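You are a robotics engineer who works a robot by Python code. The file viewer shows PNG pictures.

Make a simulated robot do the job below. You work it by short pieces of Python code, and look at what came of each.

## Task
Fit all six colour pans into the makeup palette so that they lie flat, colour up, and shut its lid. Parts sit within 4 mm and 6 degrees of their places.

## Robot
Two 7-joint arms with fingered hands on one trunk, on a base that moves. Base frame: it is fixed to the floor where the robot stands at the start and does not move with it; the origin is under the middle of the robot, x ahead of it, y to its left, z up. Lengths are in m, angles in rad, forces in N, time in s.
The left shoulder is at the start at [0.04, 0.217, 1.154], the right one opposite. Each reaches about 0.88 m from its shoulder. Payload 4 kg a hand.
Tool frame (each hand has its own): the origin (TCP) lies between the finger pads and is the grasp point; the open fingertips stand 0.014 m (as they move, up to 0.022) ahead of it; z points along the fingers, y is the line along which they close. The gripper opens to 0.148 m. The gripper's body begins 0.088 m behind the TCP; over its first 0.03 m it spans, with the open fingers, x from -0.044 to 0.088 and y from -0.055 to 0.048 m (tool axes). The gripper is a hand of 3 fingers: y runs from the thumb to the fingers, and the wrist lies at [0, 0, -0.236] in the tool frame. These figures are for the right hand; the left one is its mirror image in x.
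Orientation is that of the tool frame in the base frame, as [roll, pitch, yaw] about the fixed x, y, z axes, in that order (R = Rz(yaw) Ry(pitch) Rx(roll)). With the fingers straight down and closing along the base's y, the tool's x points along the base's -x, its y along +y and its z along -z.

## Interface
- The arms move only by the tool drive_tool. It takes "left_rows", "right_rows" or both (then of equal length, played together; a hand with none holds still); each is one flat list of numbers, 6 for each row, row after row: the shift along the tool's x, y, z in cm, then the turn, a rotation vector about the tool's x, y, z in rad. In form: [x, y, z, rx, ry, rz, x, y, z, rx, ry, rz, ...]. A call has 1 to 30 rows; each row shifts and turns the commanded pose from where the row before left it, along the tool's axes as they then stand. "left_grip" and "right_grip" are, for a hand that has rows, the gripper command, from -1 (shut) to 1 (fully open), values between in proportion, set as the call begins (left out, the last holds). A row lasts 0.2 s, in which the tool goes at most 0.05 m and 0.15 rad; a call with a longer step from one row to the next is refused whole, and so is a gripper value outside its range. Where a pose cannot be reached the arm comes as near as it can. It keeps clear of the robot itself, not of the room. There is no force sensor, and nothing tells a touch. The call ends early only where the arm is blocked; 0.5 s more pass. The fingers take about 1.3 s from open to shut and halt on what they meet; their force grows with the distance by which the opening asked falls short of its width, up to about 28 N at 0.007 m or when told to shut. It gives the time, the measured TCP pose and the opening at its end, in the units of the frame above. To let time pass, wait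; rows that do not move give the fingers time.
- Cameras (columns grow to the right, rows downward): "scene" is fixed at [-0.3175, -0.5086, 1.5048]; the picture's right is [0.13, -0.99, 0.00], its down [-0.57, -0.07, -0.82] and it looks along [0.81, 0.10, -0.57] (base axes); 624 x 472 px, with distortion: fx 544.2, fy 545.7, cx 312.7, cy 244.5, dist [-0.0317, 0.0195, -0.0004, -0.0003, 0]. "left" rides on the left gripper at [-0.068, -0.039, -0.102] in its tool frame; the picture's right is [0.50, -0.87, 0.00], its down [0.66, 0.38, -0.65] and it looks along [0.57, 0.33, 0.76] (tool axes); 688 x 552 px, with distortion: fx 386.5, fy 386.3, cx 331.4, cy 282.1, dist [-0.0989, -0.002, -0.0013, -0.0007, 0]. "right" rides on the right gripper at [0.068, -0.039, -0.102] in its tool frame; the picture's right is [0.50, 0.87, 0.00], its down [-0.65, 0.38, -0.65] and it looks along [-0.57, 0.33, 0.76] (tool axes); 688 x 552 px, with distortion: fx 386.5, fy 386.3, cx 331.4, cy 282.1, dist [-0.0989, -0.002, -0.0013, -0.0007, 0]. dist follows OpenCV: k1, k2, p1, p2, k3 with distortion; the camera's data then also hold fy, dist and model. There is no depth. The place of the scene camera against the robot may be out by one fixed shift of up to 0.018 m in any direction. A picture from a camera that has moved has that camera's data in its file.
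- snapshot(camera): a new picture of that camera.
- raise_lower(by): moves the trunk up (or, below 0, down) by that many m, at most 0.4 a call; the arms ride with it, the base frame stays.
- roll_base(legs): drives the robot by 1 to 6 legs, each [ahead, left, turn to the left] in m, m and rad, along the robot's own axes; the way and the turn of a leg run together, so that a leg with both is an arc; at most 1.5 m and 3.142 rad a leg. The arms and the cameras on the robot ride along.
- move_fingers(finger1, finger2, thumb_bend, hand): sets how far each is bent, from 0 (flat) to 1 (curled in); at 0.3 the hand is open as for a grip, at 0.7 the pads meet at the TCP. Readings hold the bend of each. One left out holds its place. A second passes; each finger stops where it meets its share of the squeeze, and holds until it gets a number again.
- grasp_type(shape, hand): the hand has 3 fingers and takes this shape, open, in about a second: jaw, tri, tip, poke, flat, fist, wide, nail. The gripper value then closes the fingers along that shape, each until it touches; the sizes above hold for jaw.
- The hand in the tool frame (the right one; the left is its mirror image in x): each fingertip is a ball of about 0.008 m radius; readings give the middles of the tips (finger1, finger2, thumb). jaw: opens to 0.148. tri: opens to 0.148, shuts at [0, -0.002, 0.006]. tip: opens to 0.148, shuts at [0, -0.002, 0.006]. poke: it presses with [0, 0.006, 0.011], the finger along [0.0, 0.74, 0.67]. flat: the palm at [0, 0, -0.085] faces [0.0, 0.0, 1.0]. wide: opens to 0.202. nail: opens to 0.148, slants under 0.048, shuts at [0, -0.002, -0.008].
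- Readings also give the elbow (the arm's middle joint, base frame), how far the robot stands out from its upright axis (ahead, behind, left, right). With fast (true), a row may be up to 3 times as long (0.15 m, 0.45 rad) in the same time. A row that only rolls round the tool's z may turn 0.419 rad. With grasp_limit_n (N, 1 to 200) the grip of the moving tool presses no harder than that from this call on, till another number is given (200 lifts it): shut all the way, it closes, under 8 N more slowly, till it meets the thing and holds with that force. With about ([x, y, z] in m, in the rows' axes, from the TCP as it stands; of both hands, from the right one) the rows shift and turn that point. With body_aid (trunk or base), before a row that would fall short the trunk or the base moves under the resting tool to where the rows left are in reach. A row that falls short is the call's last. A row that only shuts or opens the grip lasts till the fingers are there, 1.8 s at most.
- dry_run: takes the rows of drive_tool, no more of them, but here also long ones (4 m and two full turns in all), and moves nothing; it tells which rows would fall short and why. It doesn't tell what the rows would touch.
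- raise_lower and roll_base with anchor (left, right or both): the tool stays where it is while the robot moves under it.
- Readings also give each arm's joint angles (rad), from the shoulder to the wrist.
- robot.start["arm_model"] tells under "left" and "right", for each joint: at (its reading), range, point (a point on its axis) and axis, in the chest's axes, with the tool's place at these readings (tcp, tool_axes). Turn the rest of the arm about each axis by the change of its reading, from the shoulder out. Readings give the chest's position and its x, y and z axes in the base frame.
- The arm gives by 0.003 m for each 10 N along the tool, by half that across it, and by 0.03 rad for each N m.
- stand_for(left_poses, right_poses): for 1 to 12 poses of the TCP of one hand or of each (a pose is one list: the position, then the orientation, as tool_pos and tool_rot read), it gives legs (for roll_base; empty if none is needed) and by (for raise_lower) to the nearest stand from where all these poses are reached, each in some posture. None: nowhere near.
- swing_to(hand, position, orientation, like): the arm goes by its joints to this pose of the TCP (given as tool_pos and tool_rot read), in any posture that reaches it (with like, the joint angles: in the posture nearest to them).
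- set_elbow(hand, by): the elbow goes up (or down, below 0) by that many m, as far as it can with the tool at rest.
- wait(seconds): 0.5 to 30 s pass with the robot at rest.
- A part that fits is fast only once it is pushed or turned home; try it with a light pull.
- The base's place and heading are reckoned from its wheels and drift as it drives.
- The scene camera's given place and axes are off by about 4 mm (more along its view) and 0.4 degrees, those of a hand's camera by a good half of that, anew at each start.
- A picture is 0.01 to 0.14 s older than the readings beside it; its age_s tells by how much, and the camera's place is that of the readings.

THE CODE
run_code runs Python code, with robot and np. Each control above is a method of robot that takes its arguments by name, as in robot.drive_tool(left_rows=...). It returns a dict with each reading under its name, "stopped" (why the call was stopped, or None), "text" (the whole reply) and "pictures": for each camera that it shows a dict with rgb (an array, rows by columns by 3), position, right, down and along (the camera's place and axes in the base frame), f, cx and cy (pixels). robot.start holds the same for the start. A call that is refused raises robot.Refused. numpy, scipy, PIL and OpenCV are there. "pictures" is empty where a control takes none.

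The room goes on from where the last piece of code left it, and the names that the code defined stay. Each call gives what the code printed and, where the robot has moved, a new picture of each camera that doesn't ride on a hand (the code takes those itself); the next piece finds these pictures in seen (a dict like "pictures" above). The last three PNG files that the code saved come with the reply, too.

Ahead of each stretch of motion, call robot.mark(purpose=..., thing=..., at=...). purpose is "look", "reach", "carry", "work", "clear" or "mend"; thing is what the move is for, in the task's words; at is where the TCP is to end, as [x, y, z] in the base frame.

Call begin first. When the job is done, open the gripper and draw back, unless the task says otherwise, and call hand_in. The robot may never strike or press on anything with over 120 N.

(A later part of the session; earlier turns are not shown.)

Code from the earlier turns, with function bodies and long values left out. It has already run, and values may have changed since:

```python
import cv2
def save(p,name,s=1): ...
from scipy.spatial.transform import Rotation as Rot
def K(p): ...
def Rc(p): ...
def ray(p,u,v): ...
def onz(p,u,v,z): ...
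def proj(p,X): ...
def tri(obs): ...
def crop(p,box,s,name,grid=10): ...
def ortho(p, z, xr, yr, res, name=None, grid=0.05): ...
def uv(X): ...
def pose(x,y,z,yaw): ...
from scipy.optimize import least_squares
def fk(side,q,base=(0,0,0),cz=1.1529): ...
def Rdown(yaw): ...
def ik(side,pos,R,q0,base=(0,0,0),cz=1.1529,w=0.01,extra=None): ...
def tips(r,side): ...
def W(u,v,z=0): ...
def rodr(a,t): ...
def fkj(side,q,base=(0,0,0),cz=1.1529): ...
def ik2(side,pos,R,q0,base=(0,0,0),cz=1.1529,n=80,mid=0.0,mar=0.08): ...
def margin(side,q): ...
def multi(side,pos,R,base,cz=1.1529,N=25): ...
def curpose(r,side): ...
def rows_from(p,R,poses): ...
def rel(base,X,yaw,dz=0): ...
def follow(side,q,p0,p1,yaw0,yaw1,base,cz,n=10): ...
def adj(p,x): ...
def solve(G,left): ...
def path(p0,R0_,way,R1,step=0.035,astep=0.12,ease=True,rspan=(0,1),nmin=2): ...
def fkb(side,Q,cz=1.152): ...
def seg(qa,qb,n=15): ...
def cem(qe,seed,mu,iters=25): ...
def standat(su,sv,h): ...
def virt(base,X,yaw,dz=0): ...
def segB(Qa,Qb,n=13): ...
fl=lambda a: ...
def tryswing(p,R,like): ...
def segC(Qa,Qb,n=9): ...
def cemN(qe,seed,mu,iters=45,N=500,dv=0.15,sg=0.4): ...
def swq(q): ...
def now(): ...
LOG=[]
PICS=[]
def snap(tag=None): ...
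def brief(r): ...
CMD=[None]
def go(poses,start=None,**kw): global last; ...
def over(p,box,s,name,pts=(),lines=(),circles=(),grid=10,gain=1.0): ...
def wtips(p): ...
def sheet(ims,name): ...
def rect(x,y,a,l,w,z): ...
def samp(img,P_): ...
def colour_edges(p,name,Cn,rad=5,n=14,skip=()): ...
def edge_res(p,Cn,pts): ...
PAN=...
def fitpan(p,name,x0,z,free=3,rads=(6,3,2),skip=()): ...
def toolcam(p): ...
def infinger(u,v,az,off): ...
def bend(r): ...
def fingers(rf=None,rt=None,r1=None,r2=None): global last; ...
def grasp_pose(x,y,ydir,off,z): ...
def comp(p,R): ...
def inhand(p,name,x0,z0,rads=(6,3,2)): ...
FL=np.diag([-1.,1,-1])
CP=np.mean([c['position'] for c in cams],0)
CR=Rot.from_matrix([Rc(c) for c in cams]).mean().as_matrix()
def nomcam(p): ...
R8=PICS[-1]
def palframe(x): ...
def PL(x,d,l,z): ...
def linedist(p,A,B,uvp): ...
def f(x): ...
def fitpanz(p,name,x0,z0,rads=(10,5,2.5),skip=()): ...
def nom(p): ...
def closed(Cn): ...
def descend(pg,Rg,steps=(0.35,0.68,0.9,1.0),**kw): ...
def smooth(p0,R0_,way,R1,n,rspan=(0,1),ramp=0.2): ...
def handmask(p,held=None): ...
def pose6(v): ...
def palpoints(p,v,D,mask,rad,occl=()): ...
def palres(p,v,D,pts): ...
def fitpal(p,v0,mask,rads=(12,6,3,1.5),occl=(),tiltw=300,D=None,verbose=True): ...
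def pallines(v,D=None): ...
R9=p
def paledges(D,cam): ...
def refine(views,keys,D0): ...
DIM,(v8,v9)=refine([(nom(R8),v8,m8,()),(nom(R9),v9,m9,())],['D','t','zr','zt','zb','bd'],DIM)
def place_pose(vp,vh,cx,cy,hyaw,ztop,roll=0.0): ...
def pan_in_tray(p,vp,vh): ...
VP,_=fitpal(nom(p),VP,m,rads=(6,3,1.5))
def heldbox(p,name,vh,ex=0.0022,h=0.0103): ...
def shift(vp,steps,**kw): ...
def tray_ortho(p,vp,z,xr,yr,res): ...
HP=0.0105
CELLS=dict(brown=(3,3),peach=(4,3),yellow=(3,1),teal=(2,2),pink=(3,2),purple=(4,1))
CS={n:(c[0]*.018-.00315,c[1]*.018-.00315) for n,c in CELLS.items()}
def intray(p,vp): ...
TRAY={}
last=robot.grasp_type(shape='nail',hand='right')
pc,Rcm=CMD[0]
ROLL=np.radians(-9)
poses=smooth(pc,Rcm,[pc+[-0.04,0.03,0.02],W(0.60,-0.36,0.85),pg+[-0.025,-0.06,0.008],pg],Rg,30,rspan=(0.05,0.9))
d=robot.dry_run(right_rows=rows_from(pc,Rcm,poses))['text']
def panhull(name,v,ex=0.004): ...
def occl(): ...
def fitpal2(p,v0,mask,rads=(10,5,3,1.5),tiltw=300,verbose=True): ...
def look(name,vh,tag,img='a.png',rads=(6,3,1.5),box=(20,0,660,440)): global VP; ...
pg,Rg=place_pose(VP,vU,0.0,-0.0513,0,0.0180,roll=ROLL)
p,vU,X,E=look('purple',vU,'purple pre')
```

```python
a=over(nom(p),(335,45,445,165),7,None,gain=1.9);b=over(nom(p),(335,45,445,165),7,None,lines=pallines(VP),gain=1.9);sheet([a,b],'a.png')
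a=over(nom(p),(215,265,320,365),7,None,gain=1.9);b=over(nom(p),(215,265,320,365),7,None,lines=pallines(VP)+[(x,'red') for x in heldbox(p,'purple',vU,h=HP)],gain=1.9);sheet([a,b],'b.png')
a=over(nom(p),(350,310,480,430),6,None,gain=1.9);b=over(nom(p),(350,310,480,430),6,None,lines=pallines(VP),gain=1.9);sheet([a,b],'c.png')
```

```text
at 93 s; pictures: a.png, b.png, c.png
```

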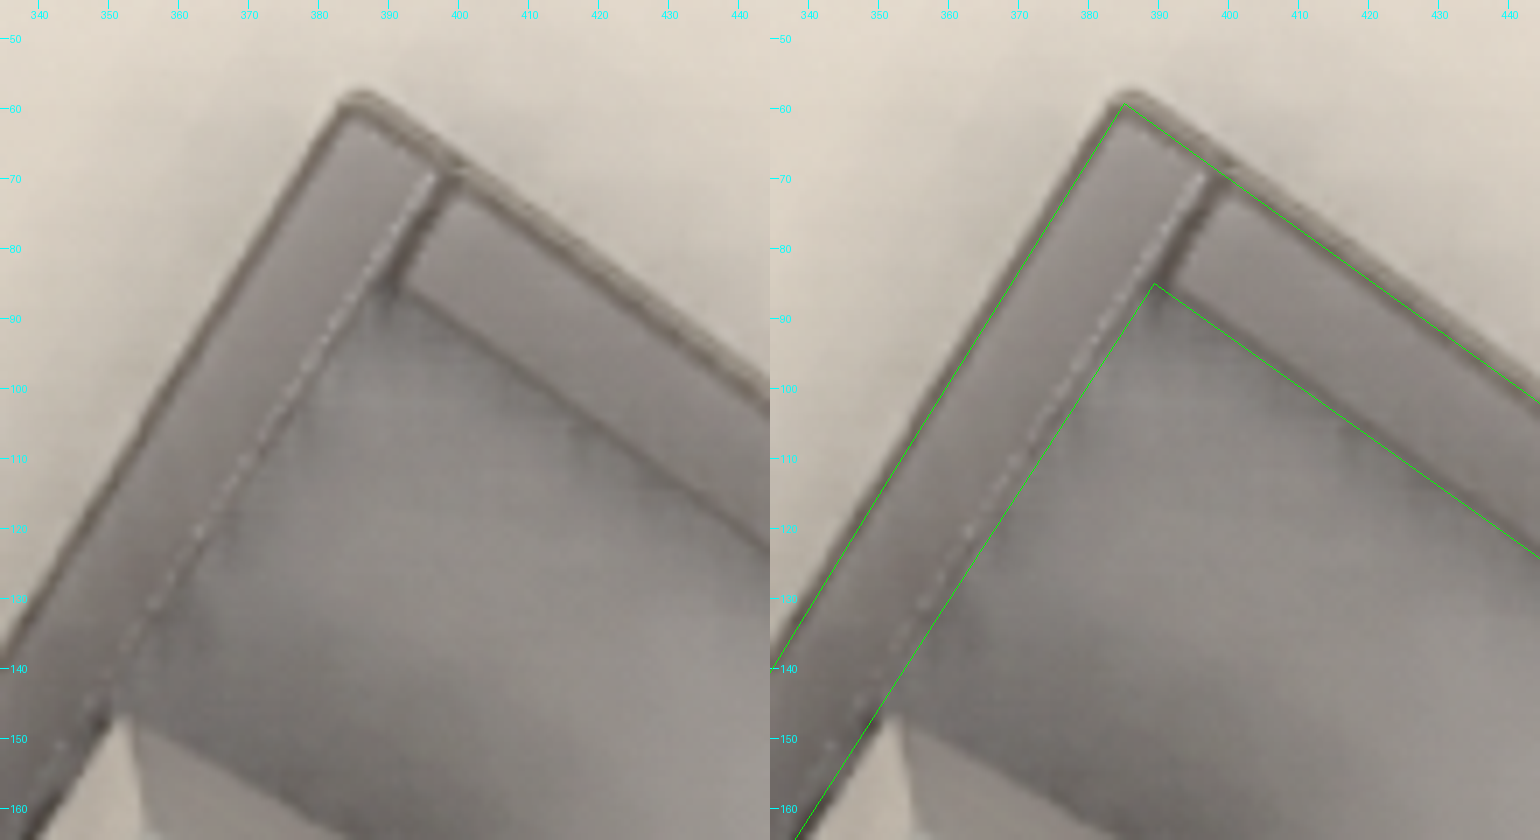

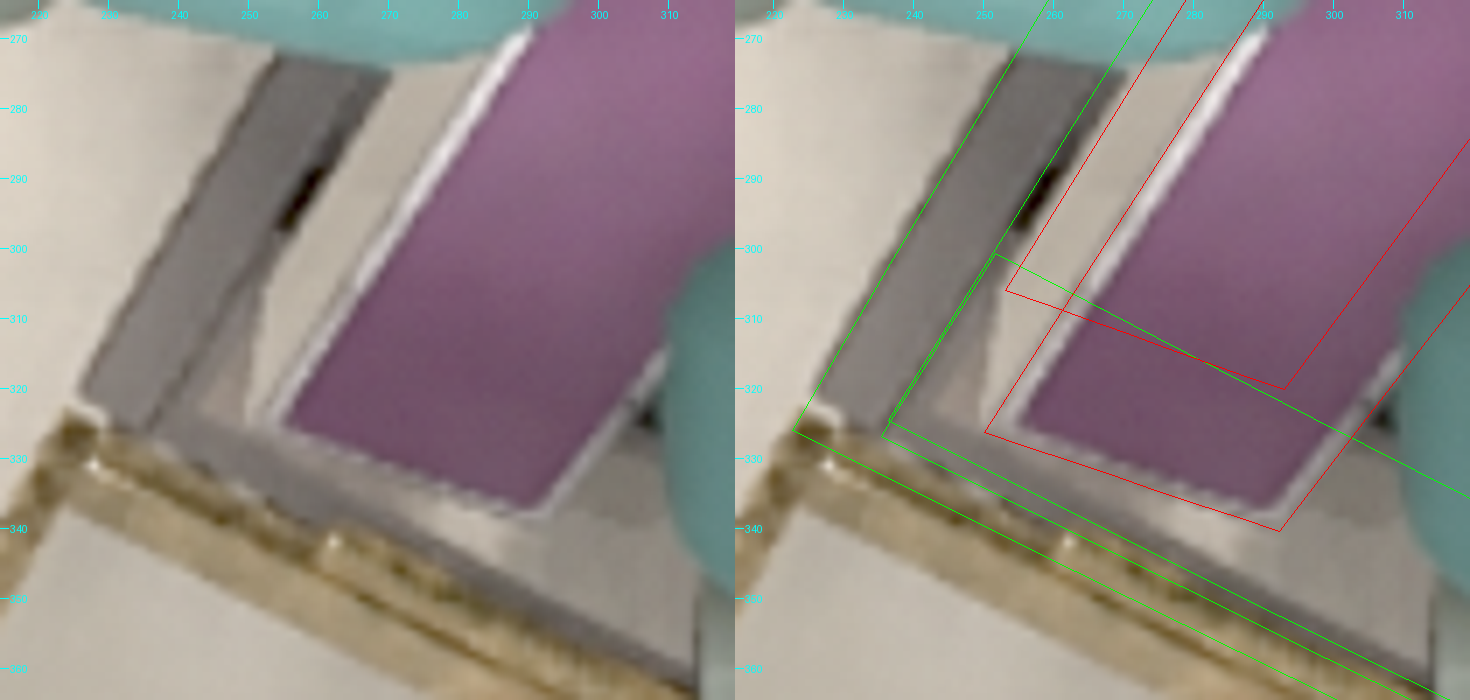

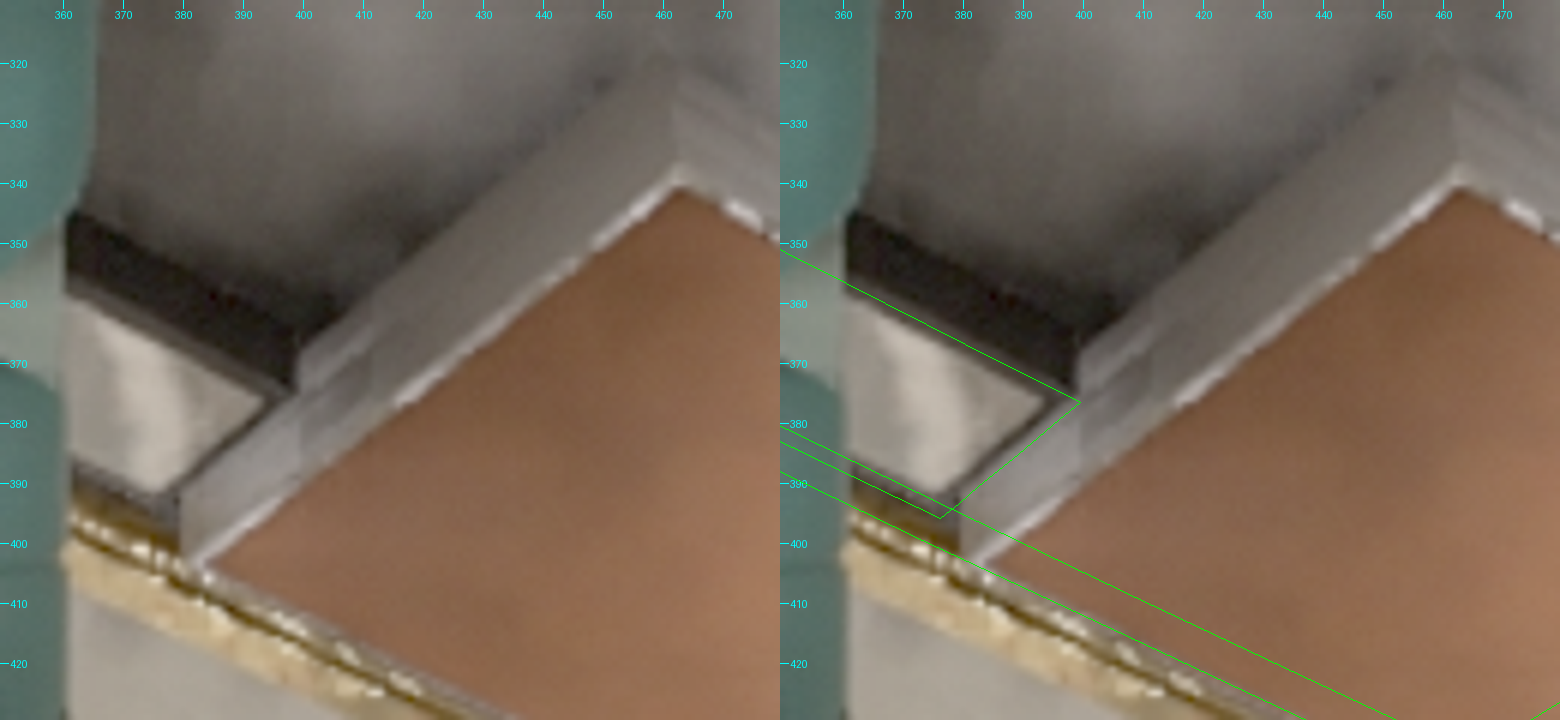

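```python
byt={q['tag']:q for q in PICS}
def viewprep(q,held,v0,useB):
    m=handmask(q,held);vv=fitpal(nom(q),v0,m,rads=(8,4,2),occl=occl() if useB else (),tiltw=1500,verbose=False)[0]
    return dict(p=q,m=m,v=vv,B=useB,extra=[])
v0=np.r_[0.5955,-0.1865,0.8015,0,0,VP[5]]
VW=[viewprep(R8,None,v0,False),viewprep(R9,('brown',np.array([1.05,-18.45,-10,-47,0,0])/1000),v0,False),viewprep(byt['brown released2'],None,v0,True),viewprep(byt['purple over'],('purple',vU),v0,True),viewprep(byt['purple pre'],('purple',vU),v0,True)]
VW[-1]['extra']=[('blockf',np.array([259.5,288.3])),('blockt',np.array([255.2,297.7]))]
def nomx(q,dr):
    z=dict(q);t,R=q['tool'];z['position']=t+R@CP;z['right'],z['down'],z['along']=(R@Rot.from_rotvec(dr).as_matrix()@CR).T;return z
keys=['D','t','zr','zt','zb','bd'];D0=dict(DIM)
x=np.r_[[DIM[k] for k in keys],TRAY['brown'][:3],HP,CS['brown'][0],0,0,0,np.ravel([w['v'] for w in VW])]
for it in range(3):
    D=dict(DIM);D.update(zip(keys,x[:6]));vs=x[14:].reshape(-1,6)
    for w,vv in zip(VW,vs):
        q=nomx(w['p'],x[11:14]);o,R=pose6(vv)
        w['pts']=palpoints(q,vv,D,w['m'],3 if it==0 else 2,occl() if w['B'] else ())+w['extra']*8
        w['cp']=[(k,u) for k,u in colour_edges(q,'brown',rect(*x[6:9],x[10],x[10],x[9])@R.T+o,3) if not w['m'][int(u[1]),int(u[0])]] if w['B'] else []
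    def f(x):
        D=dict(DIM);D.update(zip(keys,x[:6]));vs=x[14:].reshape(-1,6);e=[]
        for w,vv in zip(VW,vs):
            q=nomx(w['p'],x[11:14]);o,R=pose6(vv);e.append(palres(q,vv,D,w['pts']))
            if w['cp']:e.append(edge_res(q,rect(*x[6:9],x[10],x[10],x[9])@R.T+o,w['cp']))
            e.append(np.repeat(vv[3:5]*100,6))
        return np.concatenate(e+[(x[:6]-[D0[k] for k in keys])*300,[(x[9]-HP)*1000],x[11:14]*150])
    r=least_squares(f,x,loss='soft_l1',f_scale=.3,x_scale=np.r_[[1e-3]*8,.01,1e-3,1e-3,[.005]*3,([1e-3]*3+[.01]*3)*len(VW)],max_nfev=25);x=r.x
print(dict(zip(keys,(x[:6]*1000).round(2))),'brown',(x[[6,7,9,10]]*1000).round(2),np.degrees(x[8]).round(2),'mount',np.degrees(x[11:14]).round(2),np.median(np.abs(r.fun)))
D=dict(DIM);D.update(zip(keys,x[:6]))
for w,vv in zip(VW,x[14:].reshape(-1,6)):
    rr=palres(nomx(w['p'],x[11:14]),vv,D,w['pts']);ks=np.array([k for k,u in w['pts']])
    print((vv[:3]*1000).round(1),np.degrees(vv[3:]).round(2),{str(k):float(np.median(rr[ks==k]).round(2)) for k in sorted(set(ks))})
XB=x
```

```text
{'D': np.float64(108.1), 't': np.float64(4.51), 'zr': np.float64(4.68), 'zt': np.float64(-2.94), 'zb': np.float64(6.24), 'bd': np.float64(17.46)} brown [26.15 36.09 11.73 50.13] -0.28 mount [-0.14  0.01  0.05] 0.10479843927472335
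[ 593.9 -185.8  802.3] [  0.01  -0.01 -20.8 ] {'backf': 0.29, 'backt': -0.21, 'blockf': 0.08, 'blockt': -0.08, 'fronto': -0.0, 'leftf': 0.05, 'lefto': -0.16, 'leftt': 0.01, 'righto': 0.03}
[ 597.  -186.9  801. ] [ -0.06  -0.04 -20.85] {'blockf': -0.01, 'blockt': 0.06, 'fronto': 0.05, 'leftf': -0.11, 'lefto': -0.23, 'leftt': 0.7, 'rightf': -0.17, 'righto': 0.15, 'rightt': -0.06}
[ 595.7 -185.6  801. ] [  0.15  -0.05 -20.91] {'blockf': -0.1, 'blockt': 0.09, 'fronto': 0.07, 'leftf': -0.07, 'lefto': -0.22, 'leftt': 0.72, 'rightf': -0.1, 'righto': 0.08, 'rightt': -0.01}
[ 595.4 -188.1  802.3] [  0.01   0.07 -20.86] {'blockf': -0.06, 'blockt': 0.18, 'fronto': -0.01, 'leftf': 0.58, 'lefto': -0.17, 'leftt': -0.23, 'righto': 0.04}
[ 595.  -187.1  801.2] [ -0.14   0.04 -20.89] {'blockf': 0.11, 'blockt': 0.03, 'fronto': 0.0, 'leftf': 0.5, 'lefto': -0.11, 'leftt': -0.34, 'righto': 0.02}
at 93 s; pictures: none, as the robot has not moved
```

```python
DIM.update(dict(zip(keys,XB[:6])));CR=Rot.from_rotvec(XB[11:14]).as_matrix()@CR
HP=0.0117
CS={n:(c[0]*.01785-.00342,c[1]*.01785-.00342) for n,c in CELLS.items()}
for n in PAN: PAN[n][3:]=CS[n]
TRAY['brown']=np.r_[XB[6:9],HP]
def fitpal2(p,v0,mask,rads=(10,5,3,1.5),tiltw=100,verbose=True,use=None):
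    v=np.array(v0,float)
    for rad in rads:
        pts=palpoints(p,v,DIM,mask,rad,occl());o,R=pose6(v);cp={}
        for n,w in TRAY.items():
            if use is not None and n not in use:continue
            e=[(k,u) for k,u in colour_edges(p,n,rect(*w[:3],*CS[n],HP)@R.T+o,max(rad,2)) if not mask[int(u[1]),int(u[0])]]
            if len(e)>3:cp[n]=e
        def f(x):
            o,R=pose6(x)
            return np.concatenate([palres(p,x,DIM,pts) if pts else np.zeros(0)]+[edge_res(p,rect(*TRAY[n][:3],*CS[n],HP)@R.T+o,e) for n,e in cp.items()]+[np.repeat(x[3:5]*tiltw,6),(x[:3]-v0[:3])*100])
        r=least_squares(f,v,loss='soft_l1',f_scale=0.3,x_scale=[1e-3]*3+[.01]*3);v=r.x
    ks=[k for k,u in pts];rr=r.fun[:len(pts)];i=len(pts);s={}
    for n,e in cp.items(): s[n]=(len(e),float(np.median(np.abs(r.fun[i:i+len(e)])).round(2)));i+=len(e)
    if verbose:print('palette',(v[:3]*1000).round(1),np.degrees(v[3:]).round(2),{k:(ks.count(k),float(np.median(rr[np.array(ks)==k]).round(2))) for k in sorted(set(ks))},s)
    return v
def pan_in_tray(p,vp,vh):
    t,R=p['tool'];o,Rp=pose6(vp);X=(t+R@FL@vh[:3]-o)@Rp
    E=Rot.from_matrix(Rp.T@R@FL@Rot.from_euler('xyz',vh[3:]).as_matrix()).as_euler('xyz')
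    print('held pan in tray',(X*1000).round(1),np.degrees(E).round(2));return X,E
def nudge(X,E,cx,cy,cz,yaw=0.0,steps=(0.5,1.0),vh=None,lead=1.6,**kw):
    """move the held pan's top middle from X to (cx,cy,cz) mm in the tray, and its yaw to yaw"""
    pc,Rcm=CMD[0];Rz=rodr([0,0,1],VP[5]);d=Rz@(np.array([cx,cy,cz])/1000-X)
    da=(yaw-E[2]+np.pi/4)%(np.pi/2)-np.pi/4
    if abs(da)<0.003:da=0
    c=Rcm@FL@vh[:3];poses=[]
    for s in steps:
        h=min(1,s*lead);Rd=rodr([0,0,1],da*h)
        poses.append((pc+c-Rd@c+d*np.array([h,h,s]),Rd@Rcm))
    return go(poses,**kw)
VP=XB[-6:]
p,vU,X,E=look('purple',vU,'purple pre',img=None)
nudge(X,E,-0.1,-51.2,14.9,vh=vU,steps=(0.45,0.85,1.0))
p,vU,X,E=look('purple',vU,'purple low')
```

```text
purple in hand [-1.15 -6.21  7.83] [-1.85 -0.16 -0.07] 83 0.14
palette [ 595.  -187.1  801.2] [ -0.07   0.01 -20.88] {'fronto': (48, -0.02), 'leftf': (11, 0.49), 'lefto': (6, -0.11), 'leftt': (11, -0.4), 'righto': (32, 0.04)} {'brown': (59, 0.16)}
held pan in tray [ -1.  -51.6  21.8] [-11.33   0.11   0.69]
t 94.3 pos [0.5798, -0.2308, 0.8062] rot [-2.985, -0.006, 2.776] gap 0.0201 stopped None
  bend [0.72, 0.72, 0.56] tips [[0.0113, 0.0082, -0.0091], [-0.0127, 0.0084, -0.0101], [-0.0001, -0.0212, -0.008]] q [1.133, 0.623, -1.34, 1.934, 2.093, -2.281, 1.054] chest z 1.1548
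  err mm [-3.3 -0.5 -3.9] rot [-0.0008  0.0035  0.0055]
purple in hand [-1.08 -6.22  7.7 ] [-1.78 -0.32 -0.07] 83 0.18
palette [ 595.  -187.9  800.1] [ -0.04   0.07 -20.84] {'blockt': (2, 0.23), 'fronto': (47, -0.01), 'leftf': (13, 0.54), 'lefto': (5, -0.05), 'leftt': (13, -0.52), 'righto': (33, 0.04)} {'brown': (57, 0.25)}
held pan in tray [ -0.  -50.5  14.7] [-10.71  -0.06  -0.12]
at 94 s; pictures: scene, a.png
```

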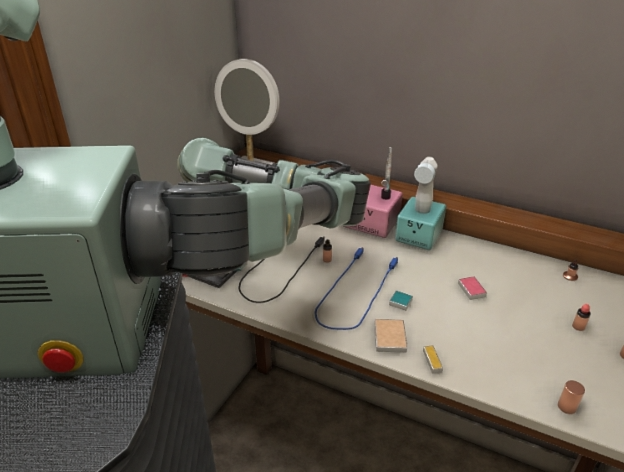

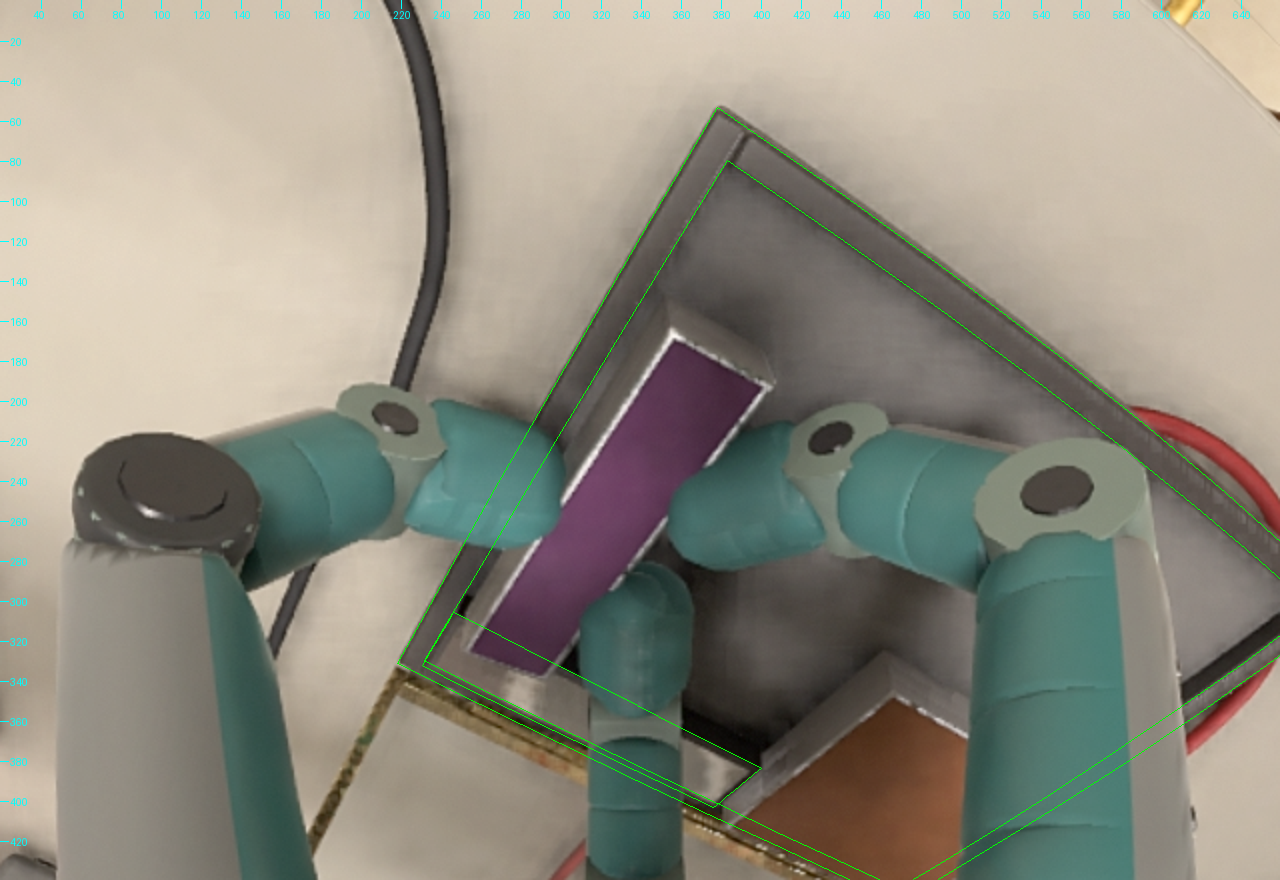

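```python
nudge(X,E,0.2,-51.7,14.9,vh=vU,steps=(1.0,))
p,vU,X,E=look('purple',vU,'purple low2',img=None)
robot.mark(purpose='clear',thing='purple colour pan',at=fl(now()[0]))
go([CMD[0]],right_grip=-0.485)
p=snap('purple released');m=handmask(p);TRAY.pop('purple',None)
m2=m.copy();o,R=pose6(VP);cv2.fillConvexPoly(m2,cv2.convexHull(proj(nom(p),panhull('purple',[0,-0.0535,0],0.003)@R.T+o).astype('i4')),1)
VP=fitpal2(nom(p),VP,m2,rads=(5,3,1.5))
q=intray(nom(p),VP);w=fitpanz(q,'purple',[0,-0.0535,0],HP,rads=(10,5,2))
o_=fitpan(q,'purple',list(w[:3])+list(CS['purple']),HP,5,rads=(3,2));print((o_[0][[0,1,3,4]]*1000).round(2),np.degrees(o_[0][2]).round(2))
over(nom(p),(180,40,520,400),3,'a.png',lines=pallines(VP),grid=20,gain=1.5)
```

```text
t 94.8 pos [0.5795, -0.2313, 0.8061] rot [-2.985, -0.003, 2.778] gap 0.0202 stopped None
  bend [0.72, 0.72, 0.56] tips [[0.0134, 0.0081, -0.0088], [-0.0127, 0.0084, -0.0101], [-0.0001, -0.0212, -0.008]] q [1.131, 0.625, -1.34, 1.936, 2.093, -2.281, 1.052] chest z 1.1548
  err mm [-3.4  0.2 -4.2] rot [-0.0019  0.0007  0.0075]
purple in hand [-1.13 -6.23  7.72] [-1.65 -0.41  0.16] 85 0.08
palette [ 595.  -188.   800.2] [ -0.04  -0.05 -20.78] {'blockt': (2, 0.18), 'fronto': (48, -0.02), 'leftf': (12, 0.46), 'lefto': (5, -0.09), 'leftt': (12, -0.53), 'righto': (34, 0.04)} {'brown': (56, 0.14)}
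held pan in tray [ -0.2 -50.9  14.5] [-10.58  -0.15   0.17]
t 96.3 pos [0.5784, -0.2304, 0.8093] rot [-2.988, 0.0, 2.776] gap 0.039 stopped None
  bend [0.65, 0.63, 0.52] tips [[0.0228, 0.0125, -0.0084], [-0.0255, 0.0136, -0.008], [0.0001, -0.0276, -0.0083]] q [1.134, 0.627, -1.34, 1.941, 2.093, -2.281, 1.056] chest z 1.1536
  err mm [-4.5  1.1 -1. ] rot [-0.0002 -0.0032  0.0055]
palette [ 594.6 -187.1  801.8] [ -0.07  -0.01 -20.95] {'blockt': (2, 0.14), 'fronto': (40, 0.01), 'leftf': (6, 0.51), 'lefto': (6, -0.14), 'leftt': (6, -0.45), 'righto': (34, 0.03)} {'brown': (63, 0.16)}
purple xy [  0.4 -52.8] yaw -0.82 top 11.9 [28, 12, 28, 17] 0.18
[  0.46 -52.76  68.03  14.58] -0.81
at 96 s; pictures: scene, a.png
```

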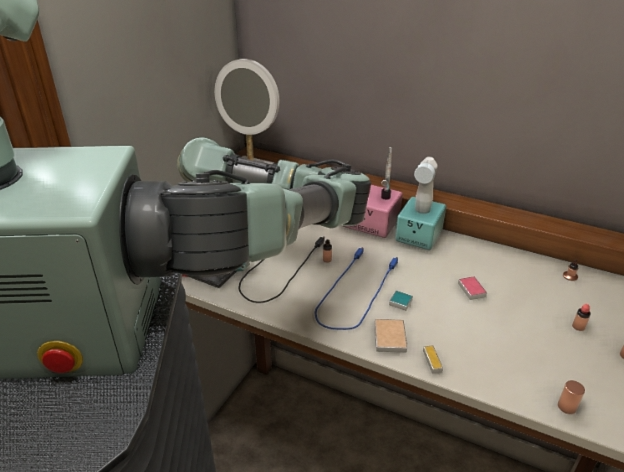

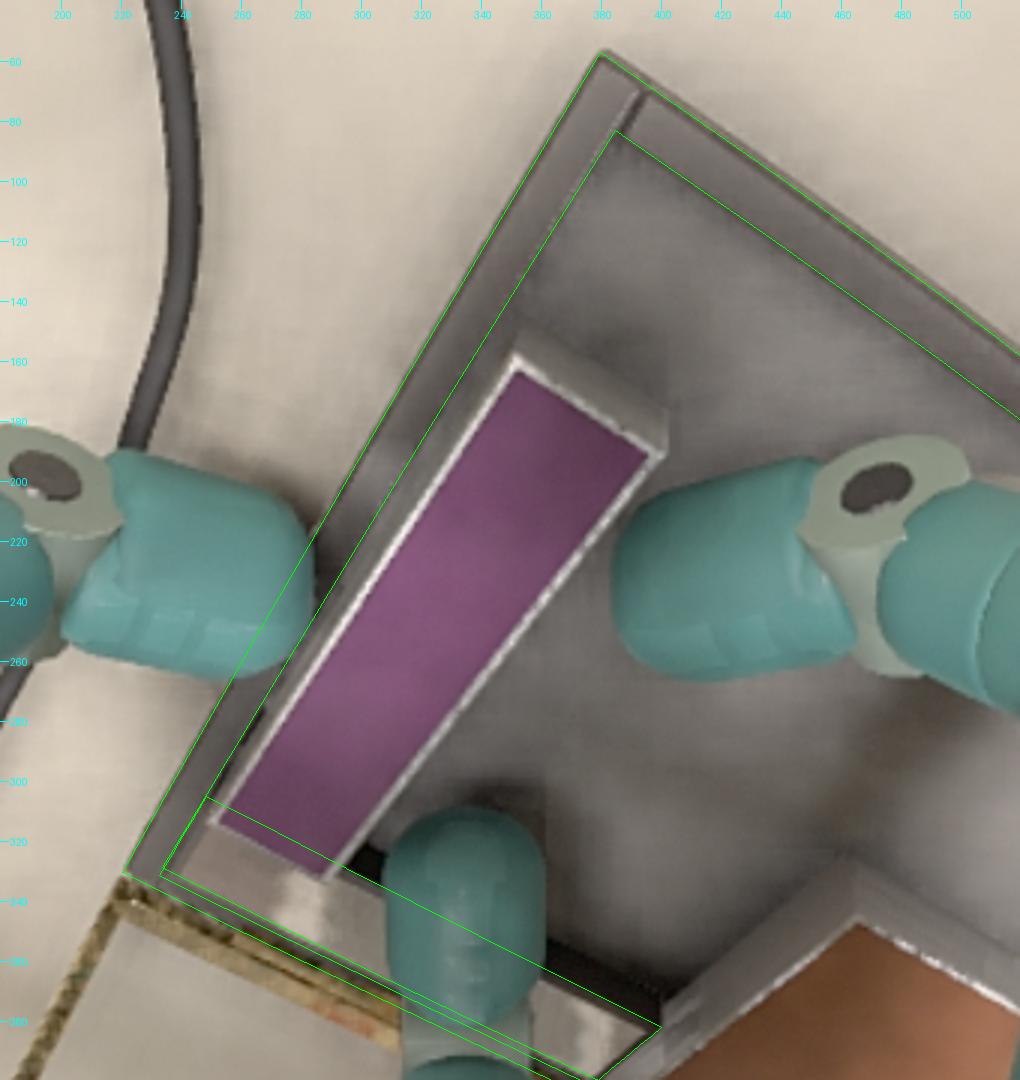

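```python
def tips_in_tray(p=None):
    o,R=pose6(VP);return ((tips(last,'right')-o)@R*1000).round(1)
def measure(names,tag,guess,img='a.png',box=(140,30,600,440),rads=(10,5,2)):
    """tray pose and the poses of pans that may have moved"""
    global VP
    p=snap(tag);m=handmask(p);o,R=pose6(VP)
    for n in names:
        TRAY.pop(n,None);cv2.fillConvexPoly(m,cv2.convexHull(proj(nom(p),panhull(n,guess[n],0.004)@R.T+o).astype('i4')),1)
    VP=fitpal2(nom(p),VP,m,rads=(8,4,1.5));q=intray(nom(p),VP)
    for n in names:
        w=fitpanz(q,n,guess[n],HP,rads=rads);o_=fitpan(q,n,list(w[:3])+list(CS[n]),HP,3,rads=(3,2))
        TRAY[n]=np.r_[o_[0][:3],w[3]];print('   flat fit',(o_[0][:2]*1000).round(2),np.degrees(o_[0][2]).round(2),round(o_[2],2))
    if img:over(nom(p),box,3,img,lines=pallines(VP),grid=20,gain=1.5)
    return p
T=tips_in_tray();print(T)
dist=T[:2,1].mean()-7.0-(-52.8+8.3)+1.6;print(dist)
robot.mark(purpose='work',thing='purple colour pan',at=fl(now()[0]+rodr([0,0,1],VP[5])@[0,-dist/1000,0.001]))
shift(VP,[(0,-0.5,2.3),(0.2,-dist*0.6,2.3),(0.5,-dist,2.3)])
p=measure(['purple'],'purple pushed',{'purple':[0.0005,-0.054,0]});print(tips_in_tray())
```

```text
[[-22.5 -32.6  13.9]
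 [ 25.8 -31.6  13.3]
 [  0.2 -72.3  19.9]]
6.999999999999998
t 97.6 pos [0.5775, -0.2366, 0.8123] rot [-2.988, 0.0, 2.777] gap 0.0388 stopped None
  bend [0.64, 0.63, 0.53] tips [[0.0241, 0.0142, -0.0083], [-0.0251, 0.0155, -0.0078], [0.001, -0.0268, -0.0073]] q [1.136, 0.646, -1.34, 1.96, 2.096, -2.278, 1.052] chest z 1.1539
  err mm [-3.4  1.6 -0.3] rot [-0.0001 -0.0032  0.0065]
palette [ 595.  -187.5  802.6] [ -0.09   0.02 -20.99] {'blockt': (4, 0.06), 'fronto': (41, -0.01), 'leftf': (6, 0.64), 'lefto': (5, -0.06), 'leftt': (7, -0.48), 'righto': (37, 0.03)} {'brown': (58, 0.18)}
purple xy [  0.3 -53.7] yaw -0.17 top 11.9 [28, 12, 28, 16] 0.21
   flat fit [  0.39 -53.61] -0.18 0.23
[[-22.9 -36.9  15.7]
 [ 26.3 -35.6  15. ]
 [  0.3 -77.5  20.9]]
at 98 s; pictures: scene, a.png
```

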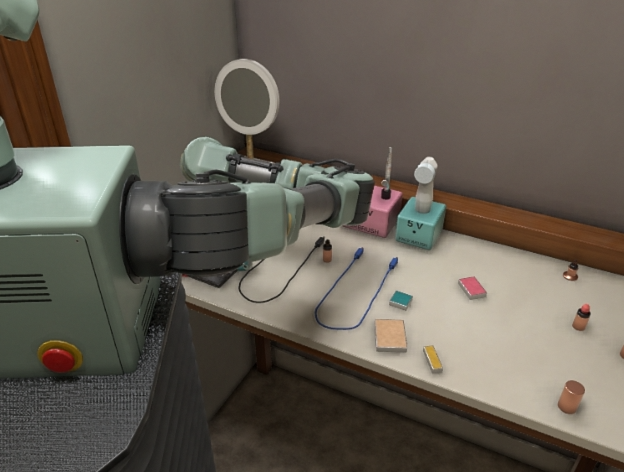

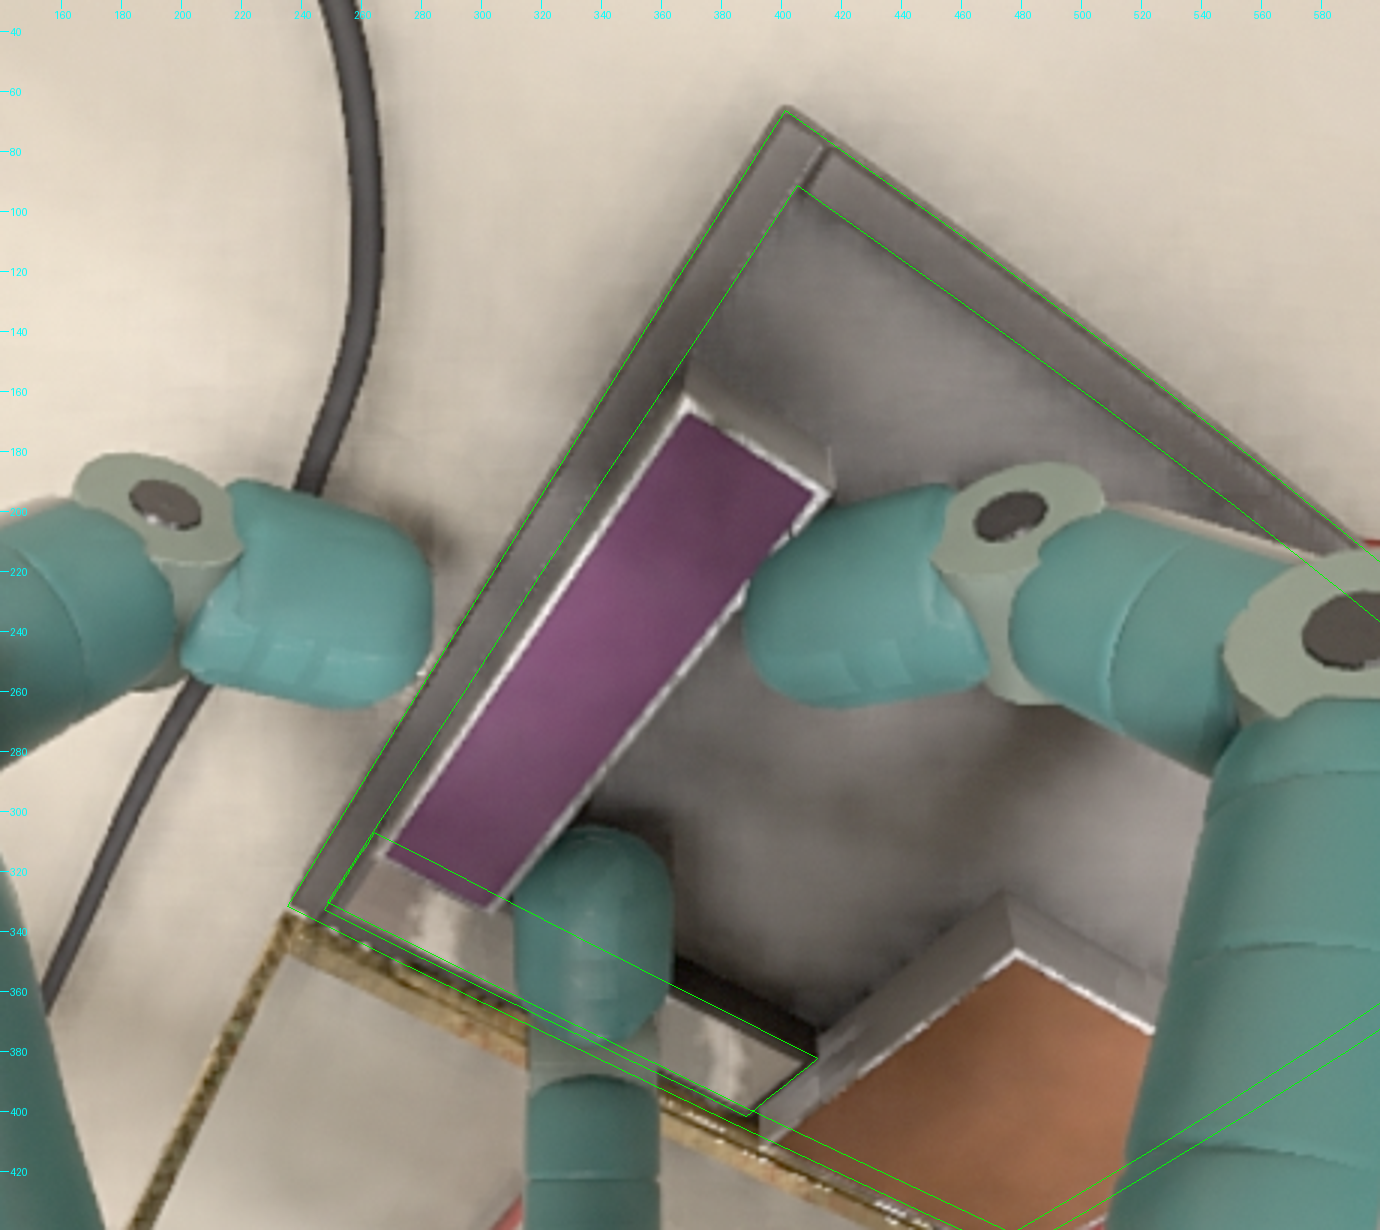

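```python
print(CS)
p=snap('c2_0');over(nom(p),(0,0,688,552),2,'a.png',lines=pallines(VP),grid=20,gain=1.3)
print(tips_in_tray())
```

```text
{'brown': (0.05013, 0.05013), 'peach': (0.06798, 0.05013), 'yellow': (0.05013, 0.014430000000000002), 'teal': (0.03228, 0.03228), 'pink': (0.05013, 0.03228), 'purple': (0.06798, 0.014430000000000002)}
[[-22.9 -36.9  15.7]
 [ 26.3 -35.6  15. ]
 [  0.3 -77.5  20.9]]
at 98 s; pictures: a.png
```

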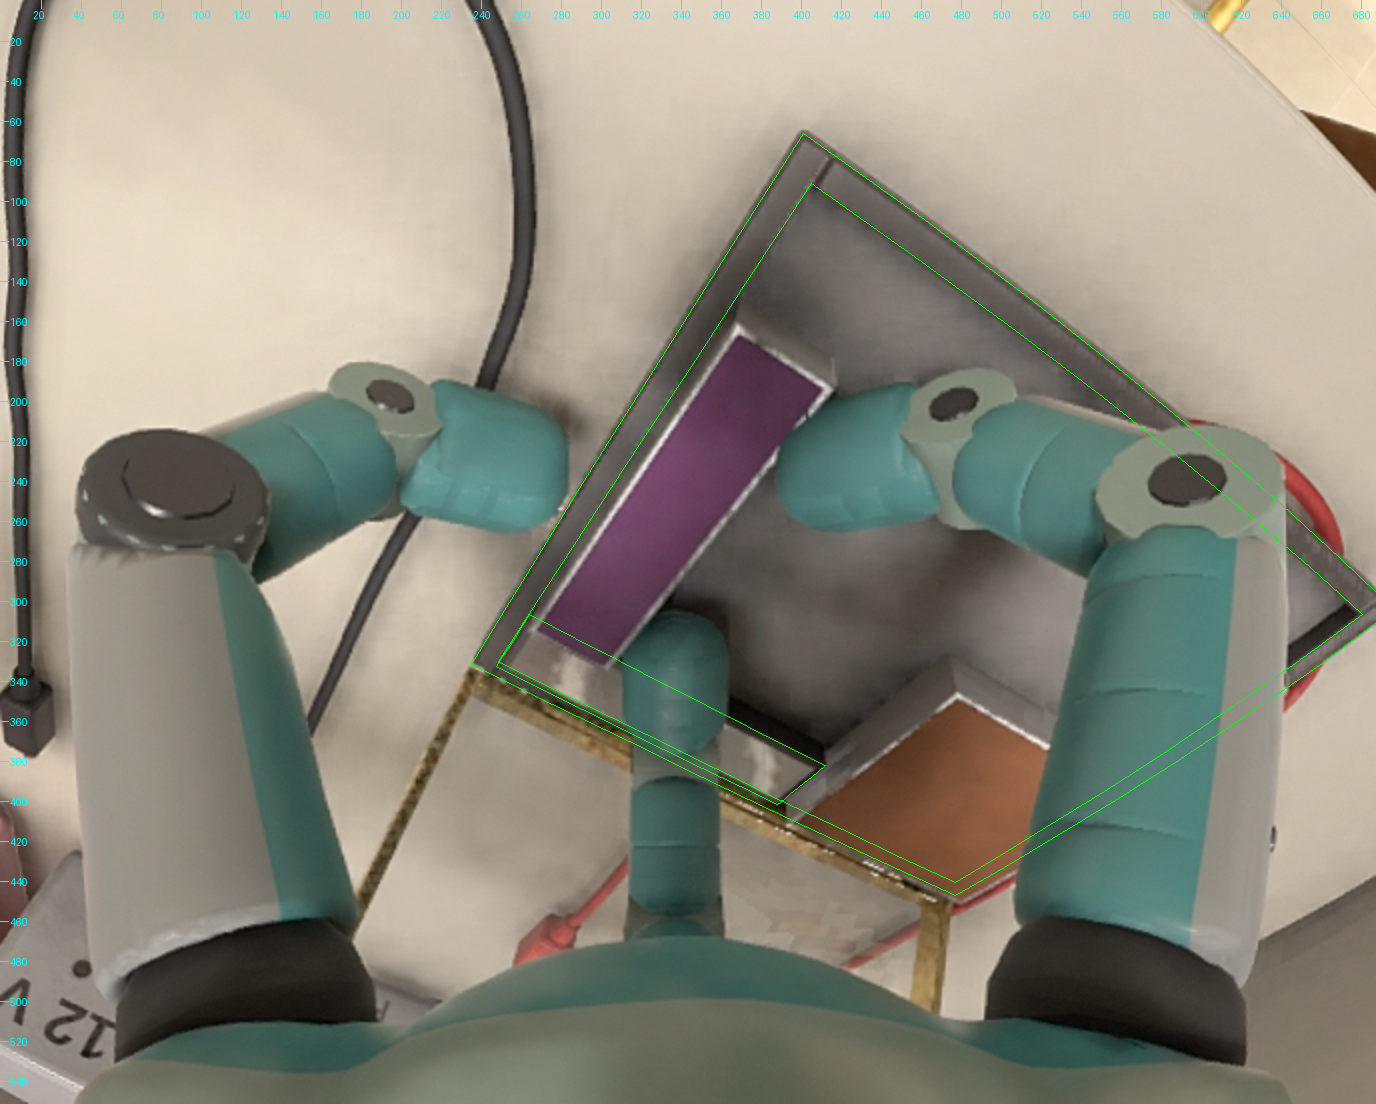

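```python
seen_=set()
for s,b,t in LOG:
    t=np.array(t)
    key=(s,tuple(np.round(b if not isinstance(b,dict) else list(b.values()),2)))
    if key in seen_: continue
    seen_.add(key)
    print(s,b,(np.hypot(t[:,0],t[:,1])*1000).round(1),(t[:,2]*1000).round(1))
sc=robot.snapshot(camera='scene')['pictures']['scene']
over(sc,(180,130,560,400),3,'a.png',grid=20)
print(robot.start['arm_model']['right'])
```

```text
jaw [0.41, 0.41, 0.41] [61.1 61.3 62. ] [5.7 5.3 5.3]
fingers [0.52, 0.52, 0.42] [41.6 42.  62. ] [6.8 6.  5.3]
fingers [0.58, 0.58, 0.42] [29.9 29.9 62. ] [6.2 6.5 5.3]
fingers [0.62, 0.62, 0.45] [21.6 22.1 54.5] [6.9 7.  6.2]
fingers [0.63, 0.63, 0.45] [19.7 20.3 54.5] [6.6 7.  6.2]
fingers [0.65, 0.65, 0.45] [17.6 17.5 53.9] [6.1 5.6 6.1]
fingers [0.61, 0.61, 0.41] [24.6 25.  64.9] [6.2 5.6 5.9]
fingers [0.58, 0.58, 0.41] [29.4 30.6 64.9] [5.9 5.6 5.9]
fingers [0.59, 0.59, 0.47] [26.6 26.3 49.6] [9.1 9.  7.1]
fingers [0.62, 0.61, 0.48] [21.  23.4 49.6] [9.4 9.  7.1]
fingers [0.63, 0.63, 0.41] [20.2 20.4 65.9] [5.9 6.2 5.6]
fingers [0.62, 0.62, 0.47] [22.7 22.2 51. ] [6.2 6.9 6.3]
fingers [0.57, 0.57, 0.47] [33.3 33.3 49.7] [6.3 5.4 5.6]
fingers [0.56, 0.56, 0.42] [34.4 33.3 63.5] [6.2 5.9 6.5]
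nail [0.31, 0.31, 0.32] [80.6 80.2 81.4] [5.9 7.1 6.6]
nail [0.63, 0.61, 0.44] [28.8 31.6 32.7] [-8.6 -5.6 -6.1]
nail [0.63, 0.63, 0.52] [27.4 28.1 27.9] [-7.9 -8.6 -7.4]
nail [0.72, 0.72, 0.56] [16.1 15.8 21.2] [-10.3  -8.4  -8. ]
nail [0.65, 0.63, 0.52] [26.  28.9 27.6] [-8.4 -8.  -8.3]
nail [0.64, 0.63, 0.53] [28.  29.5 26.8] [-8.3 -7.8 -7.3]
{'at': [1.99247, 0.53843, 0.88017, 2.2506, 0.30631, 2.06525, -2.07328], 'range': [[-1.15192, 2.96706], [-0.40143, 2.56563], [-2.56563, 2.56563], [0.03491, 2.51327], [-2.86234, 2.86234], [-2.86234, 2.86234], [-3.00197, 3.00197]], 'point': [[0.0358, -0.1444, 0.0012], [0.0358, -0.2145, 0.0013], [0.1215, -0.2706, 0.0402], [0.3027, -0.4214, 0.1436], [0.2225, -0.463, 0.1689], [0.0381, -0.4993, 0.1882], [0.0383, -0.4995, 0.1332]], 'axis': [[0.0, -1.0, 0.0018], [0.4126, -0.0016, -0.9109], [0.782, -0.5122, 0.3551], [0.0205, -0.5484, -0.836], [-0.9761, -0.1921, 0.1021], [-0.4147, -0.7613, -0.4983], [0.0046, -0.0049, -1.0]], 'slides': [False, False, False, False, False, False, False], 'tcp': [0.0392, -0.5004, -0.0475], 'tool_axes': [[-1.0, 0.0, -0.0046], [0.0001, 1.0, -0.0049], [0.0046, -0.0049, -1.0]]}
at 98 s; pictures: a.png
```

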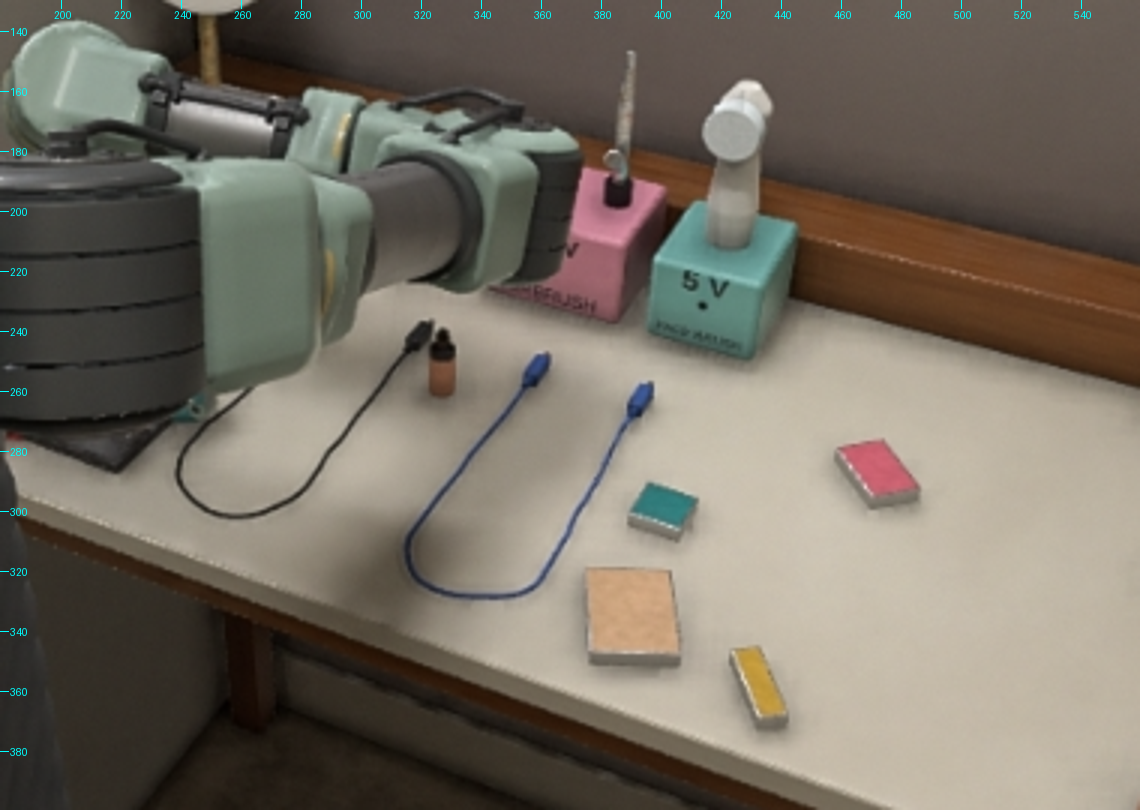

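```python
x,y,a=PAN['pink'][:3]
pg,Rg=grasp_pose(x+0.003,y,a+np.pi/2,0.018,0.848)
p0,R0_=CMD[0];Rz=rodr([0,0,1],VP[5])
first=[(p0+Rz@np.array([0,0.0015,0.003]),R0_),(p0+Rz@np.array([0,0.003,0.012]),R0_)]
p1=first[-1][0]
poses=first+smooth(p1,R0_,[p1+np.array([0,0,0.065]),W(0.64,-0.2,0.90),W(0.76,-0.43,0.89),pg+[0,0,0.02],pg],Rg,17,rspan=(0.06,0.9),ramp=0.15)
print(np.array([np.r_[uv(q),q[2]] for q,_ in poses]).round(3))
rows=rows_from(*CMD[0],poses);print(np.abs(np.linalg.norm(np.array(rows).reshape(-1,6)[:,:3],axis=1)).max())
print(robot.dry_run(right_rows=rows)['text'])
```

```text
[[ 0.627 -0.028  0.816  0.816]
 [ 0.627 -0.027  0.825  0.825]
 [ 0.627 -0.027  0.835  0.835]
 [ 0.627 -0.028  0.859  0.859]
 [ 0.629 -0.054  0.885  0.885]
 [ 0.632 -0.089  0.893  0.893]
 [ 0.635 -0.126  0.896  0.896]
 [ 0.641 -0.164  0.897  0.897]
 [ 0.651 -0.199  0.897  0.897]
 [ 0.663 -0.234  0.897  0.897]
 [ 0.678 -0.269  0.897  0.897]
 [ 0.694 -0.302  0.896  0.896]
 [ 0.711 -0.335  0.894  0.894]
 [ 0.728 -0.369  0.892  0.892]
 [ 0.744 -0.402  0.889  0.889]
 [ 0.759 -0.436  0.885  0.885]
 [ 0.77  -0.47   0.874  0.874]
 [ 0.774 -0.487  0.858  0.858]
 [ 0.774 -0.488  0.848  0.848]]
3.79607134497698
every row is in reach
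right fingertips at the last pose, as now bent (base frame): [[0.537, -0.715, 0.856], [0.582, -0.697, 0.855], [0.574, -0.745, 0.856]]
at 98 s; pictures: scene
```

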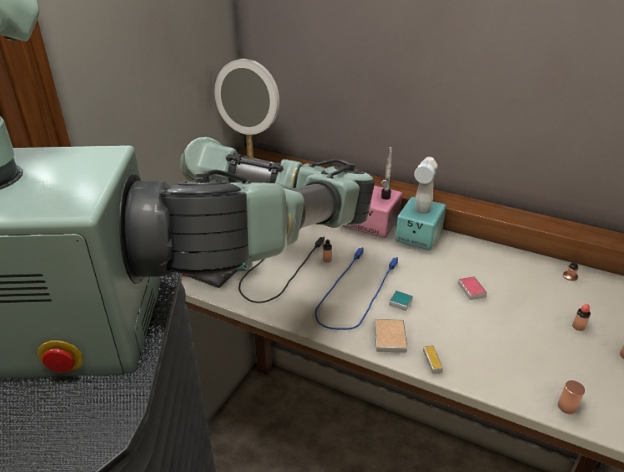

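```python
robot.mark(purpose='reach',thing='pink colour pan',at=[float(v) for v in pg])
go(poses)
fingers(rf=0.019,rt=0.048)
p=snap('pink_hover')
v=fitpanz(nom(p),'pink',[x+0.003,y,a],0.809,rads=(14,8,4,2))
over(nom(p),(100,60,600,460),2,'a.png',lines=[closed(rect(*v[:3],*CS['pink'],v[3]))],grid=20)
```

```text
t 102.7 pos [0.565, -0.719, 0.848] rot [-3.139, -0.008, -2.774] gap 0.0388 stopped None
  bend [0.64, 0.64, 0.53] tips [[0.0241, 0.0142, -0.0083], [-0.0232, 0.0138, -0.0075], [0.001, -0.0268, -0.0073]] q [0.661, 1.59, -0.918, 1.419, 2.084, -1.576, -1.473] chest z 1.155
  err mm [-0.6  0.1  0. ] rot [-0.0053  0.0065  0.0022]
t 104.2 pos [0.5651, -0.7189, 0.8481] rot [-3.139, -0.006, -2.774] gap 0.0306 stopped None
  bend [0.68, 0.68, 0.48] tips [[0.0152, 0.009, -0.0046], [-0.0159, 0.0101, -0.0042], [-0.0003, -0.0332, -0.007]] q [0.661, 1.588, -0.918, 1.419, 2.084, -1.578, -1.473] chest z 1.155
pink xy [ 574.7 -735.7] yaw 20.8 top 809.0 [19, 11, 28, 28] 0.09
at 104 s; pictures: scene, a.png
```

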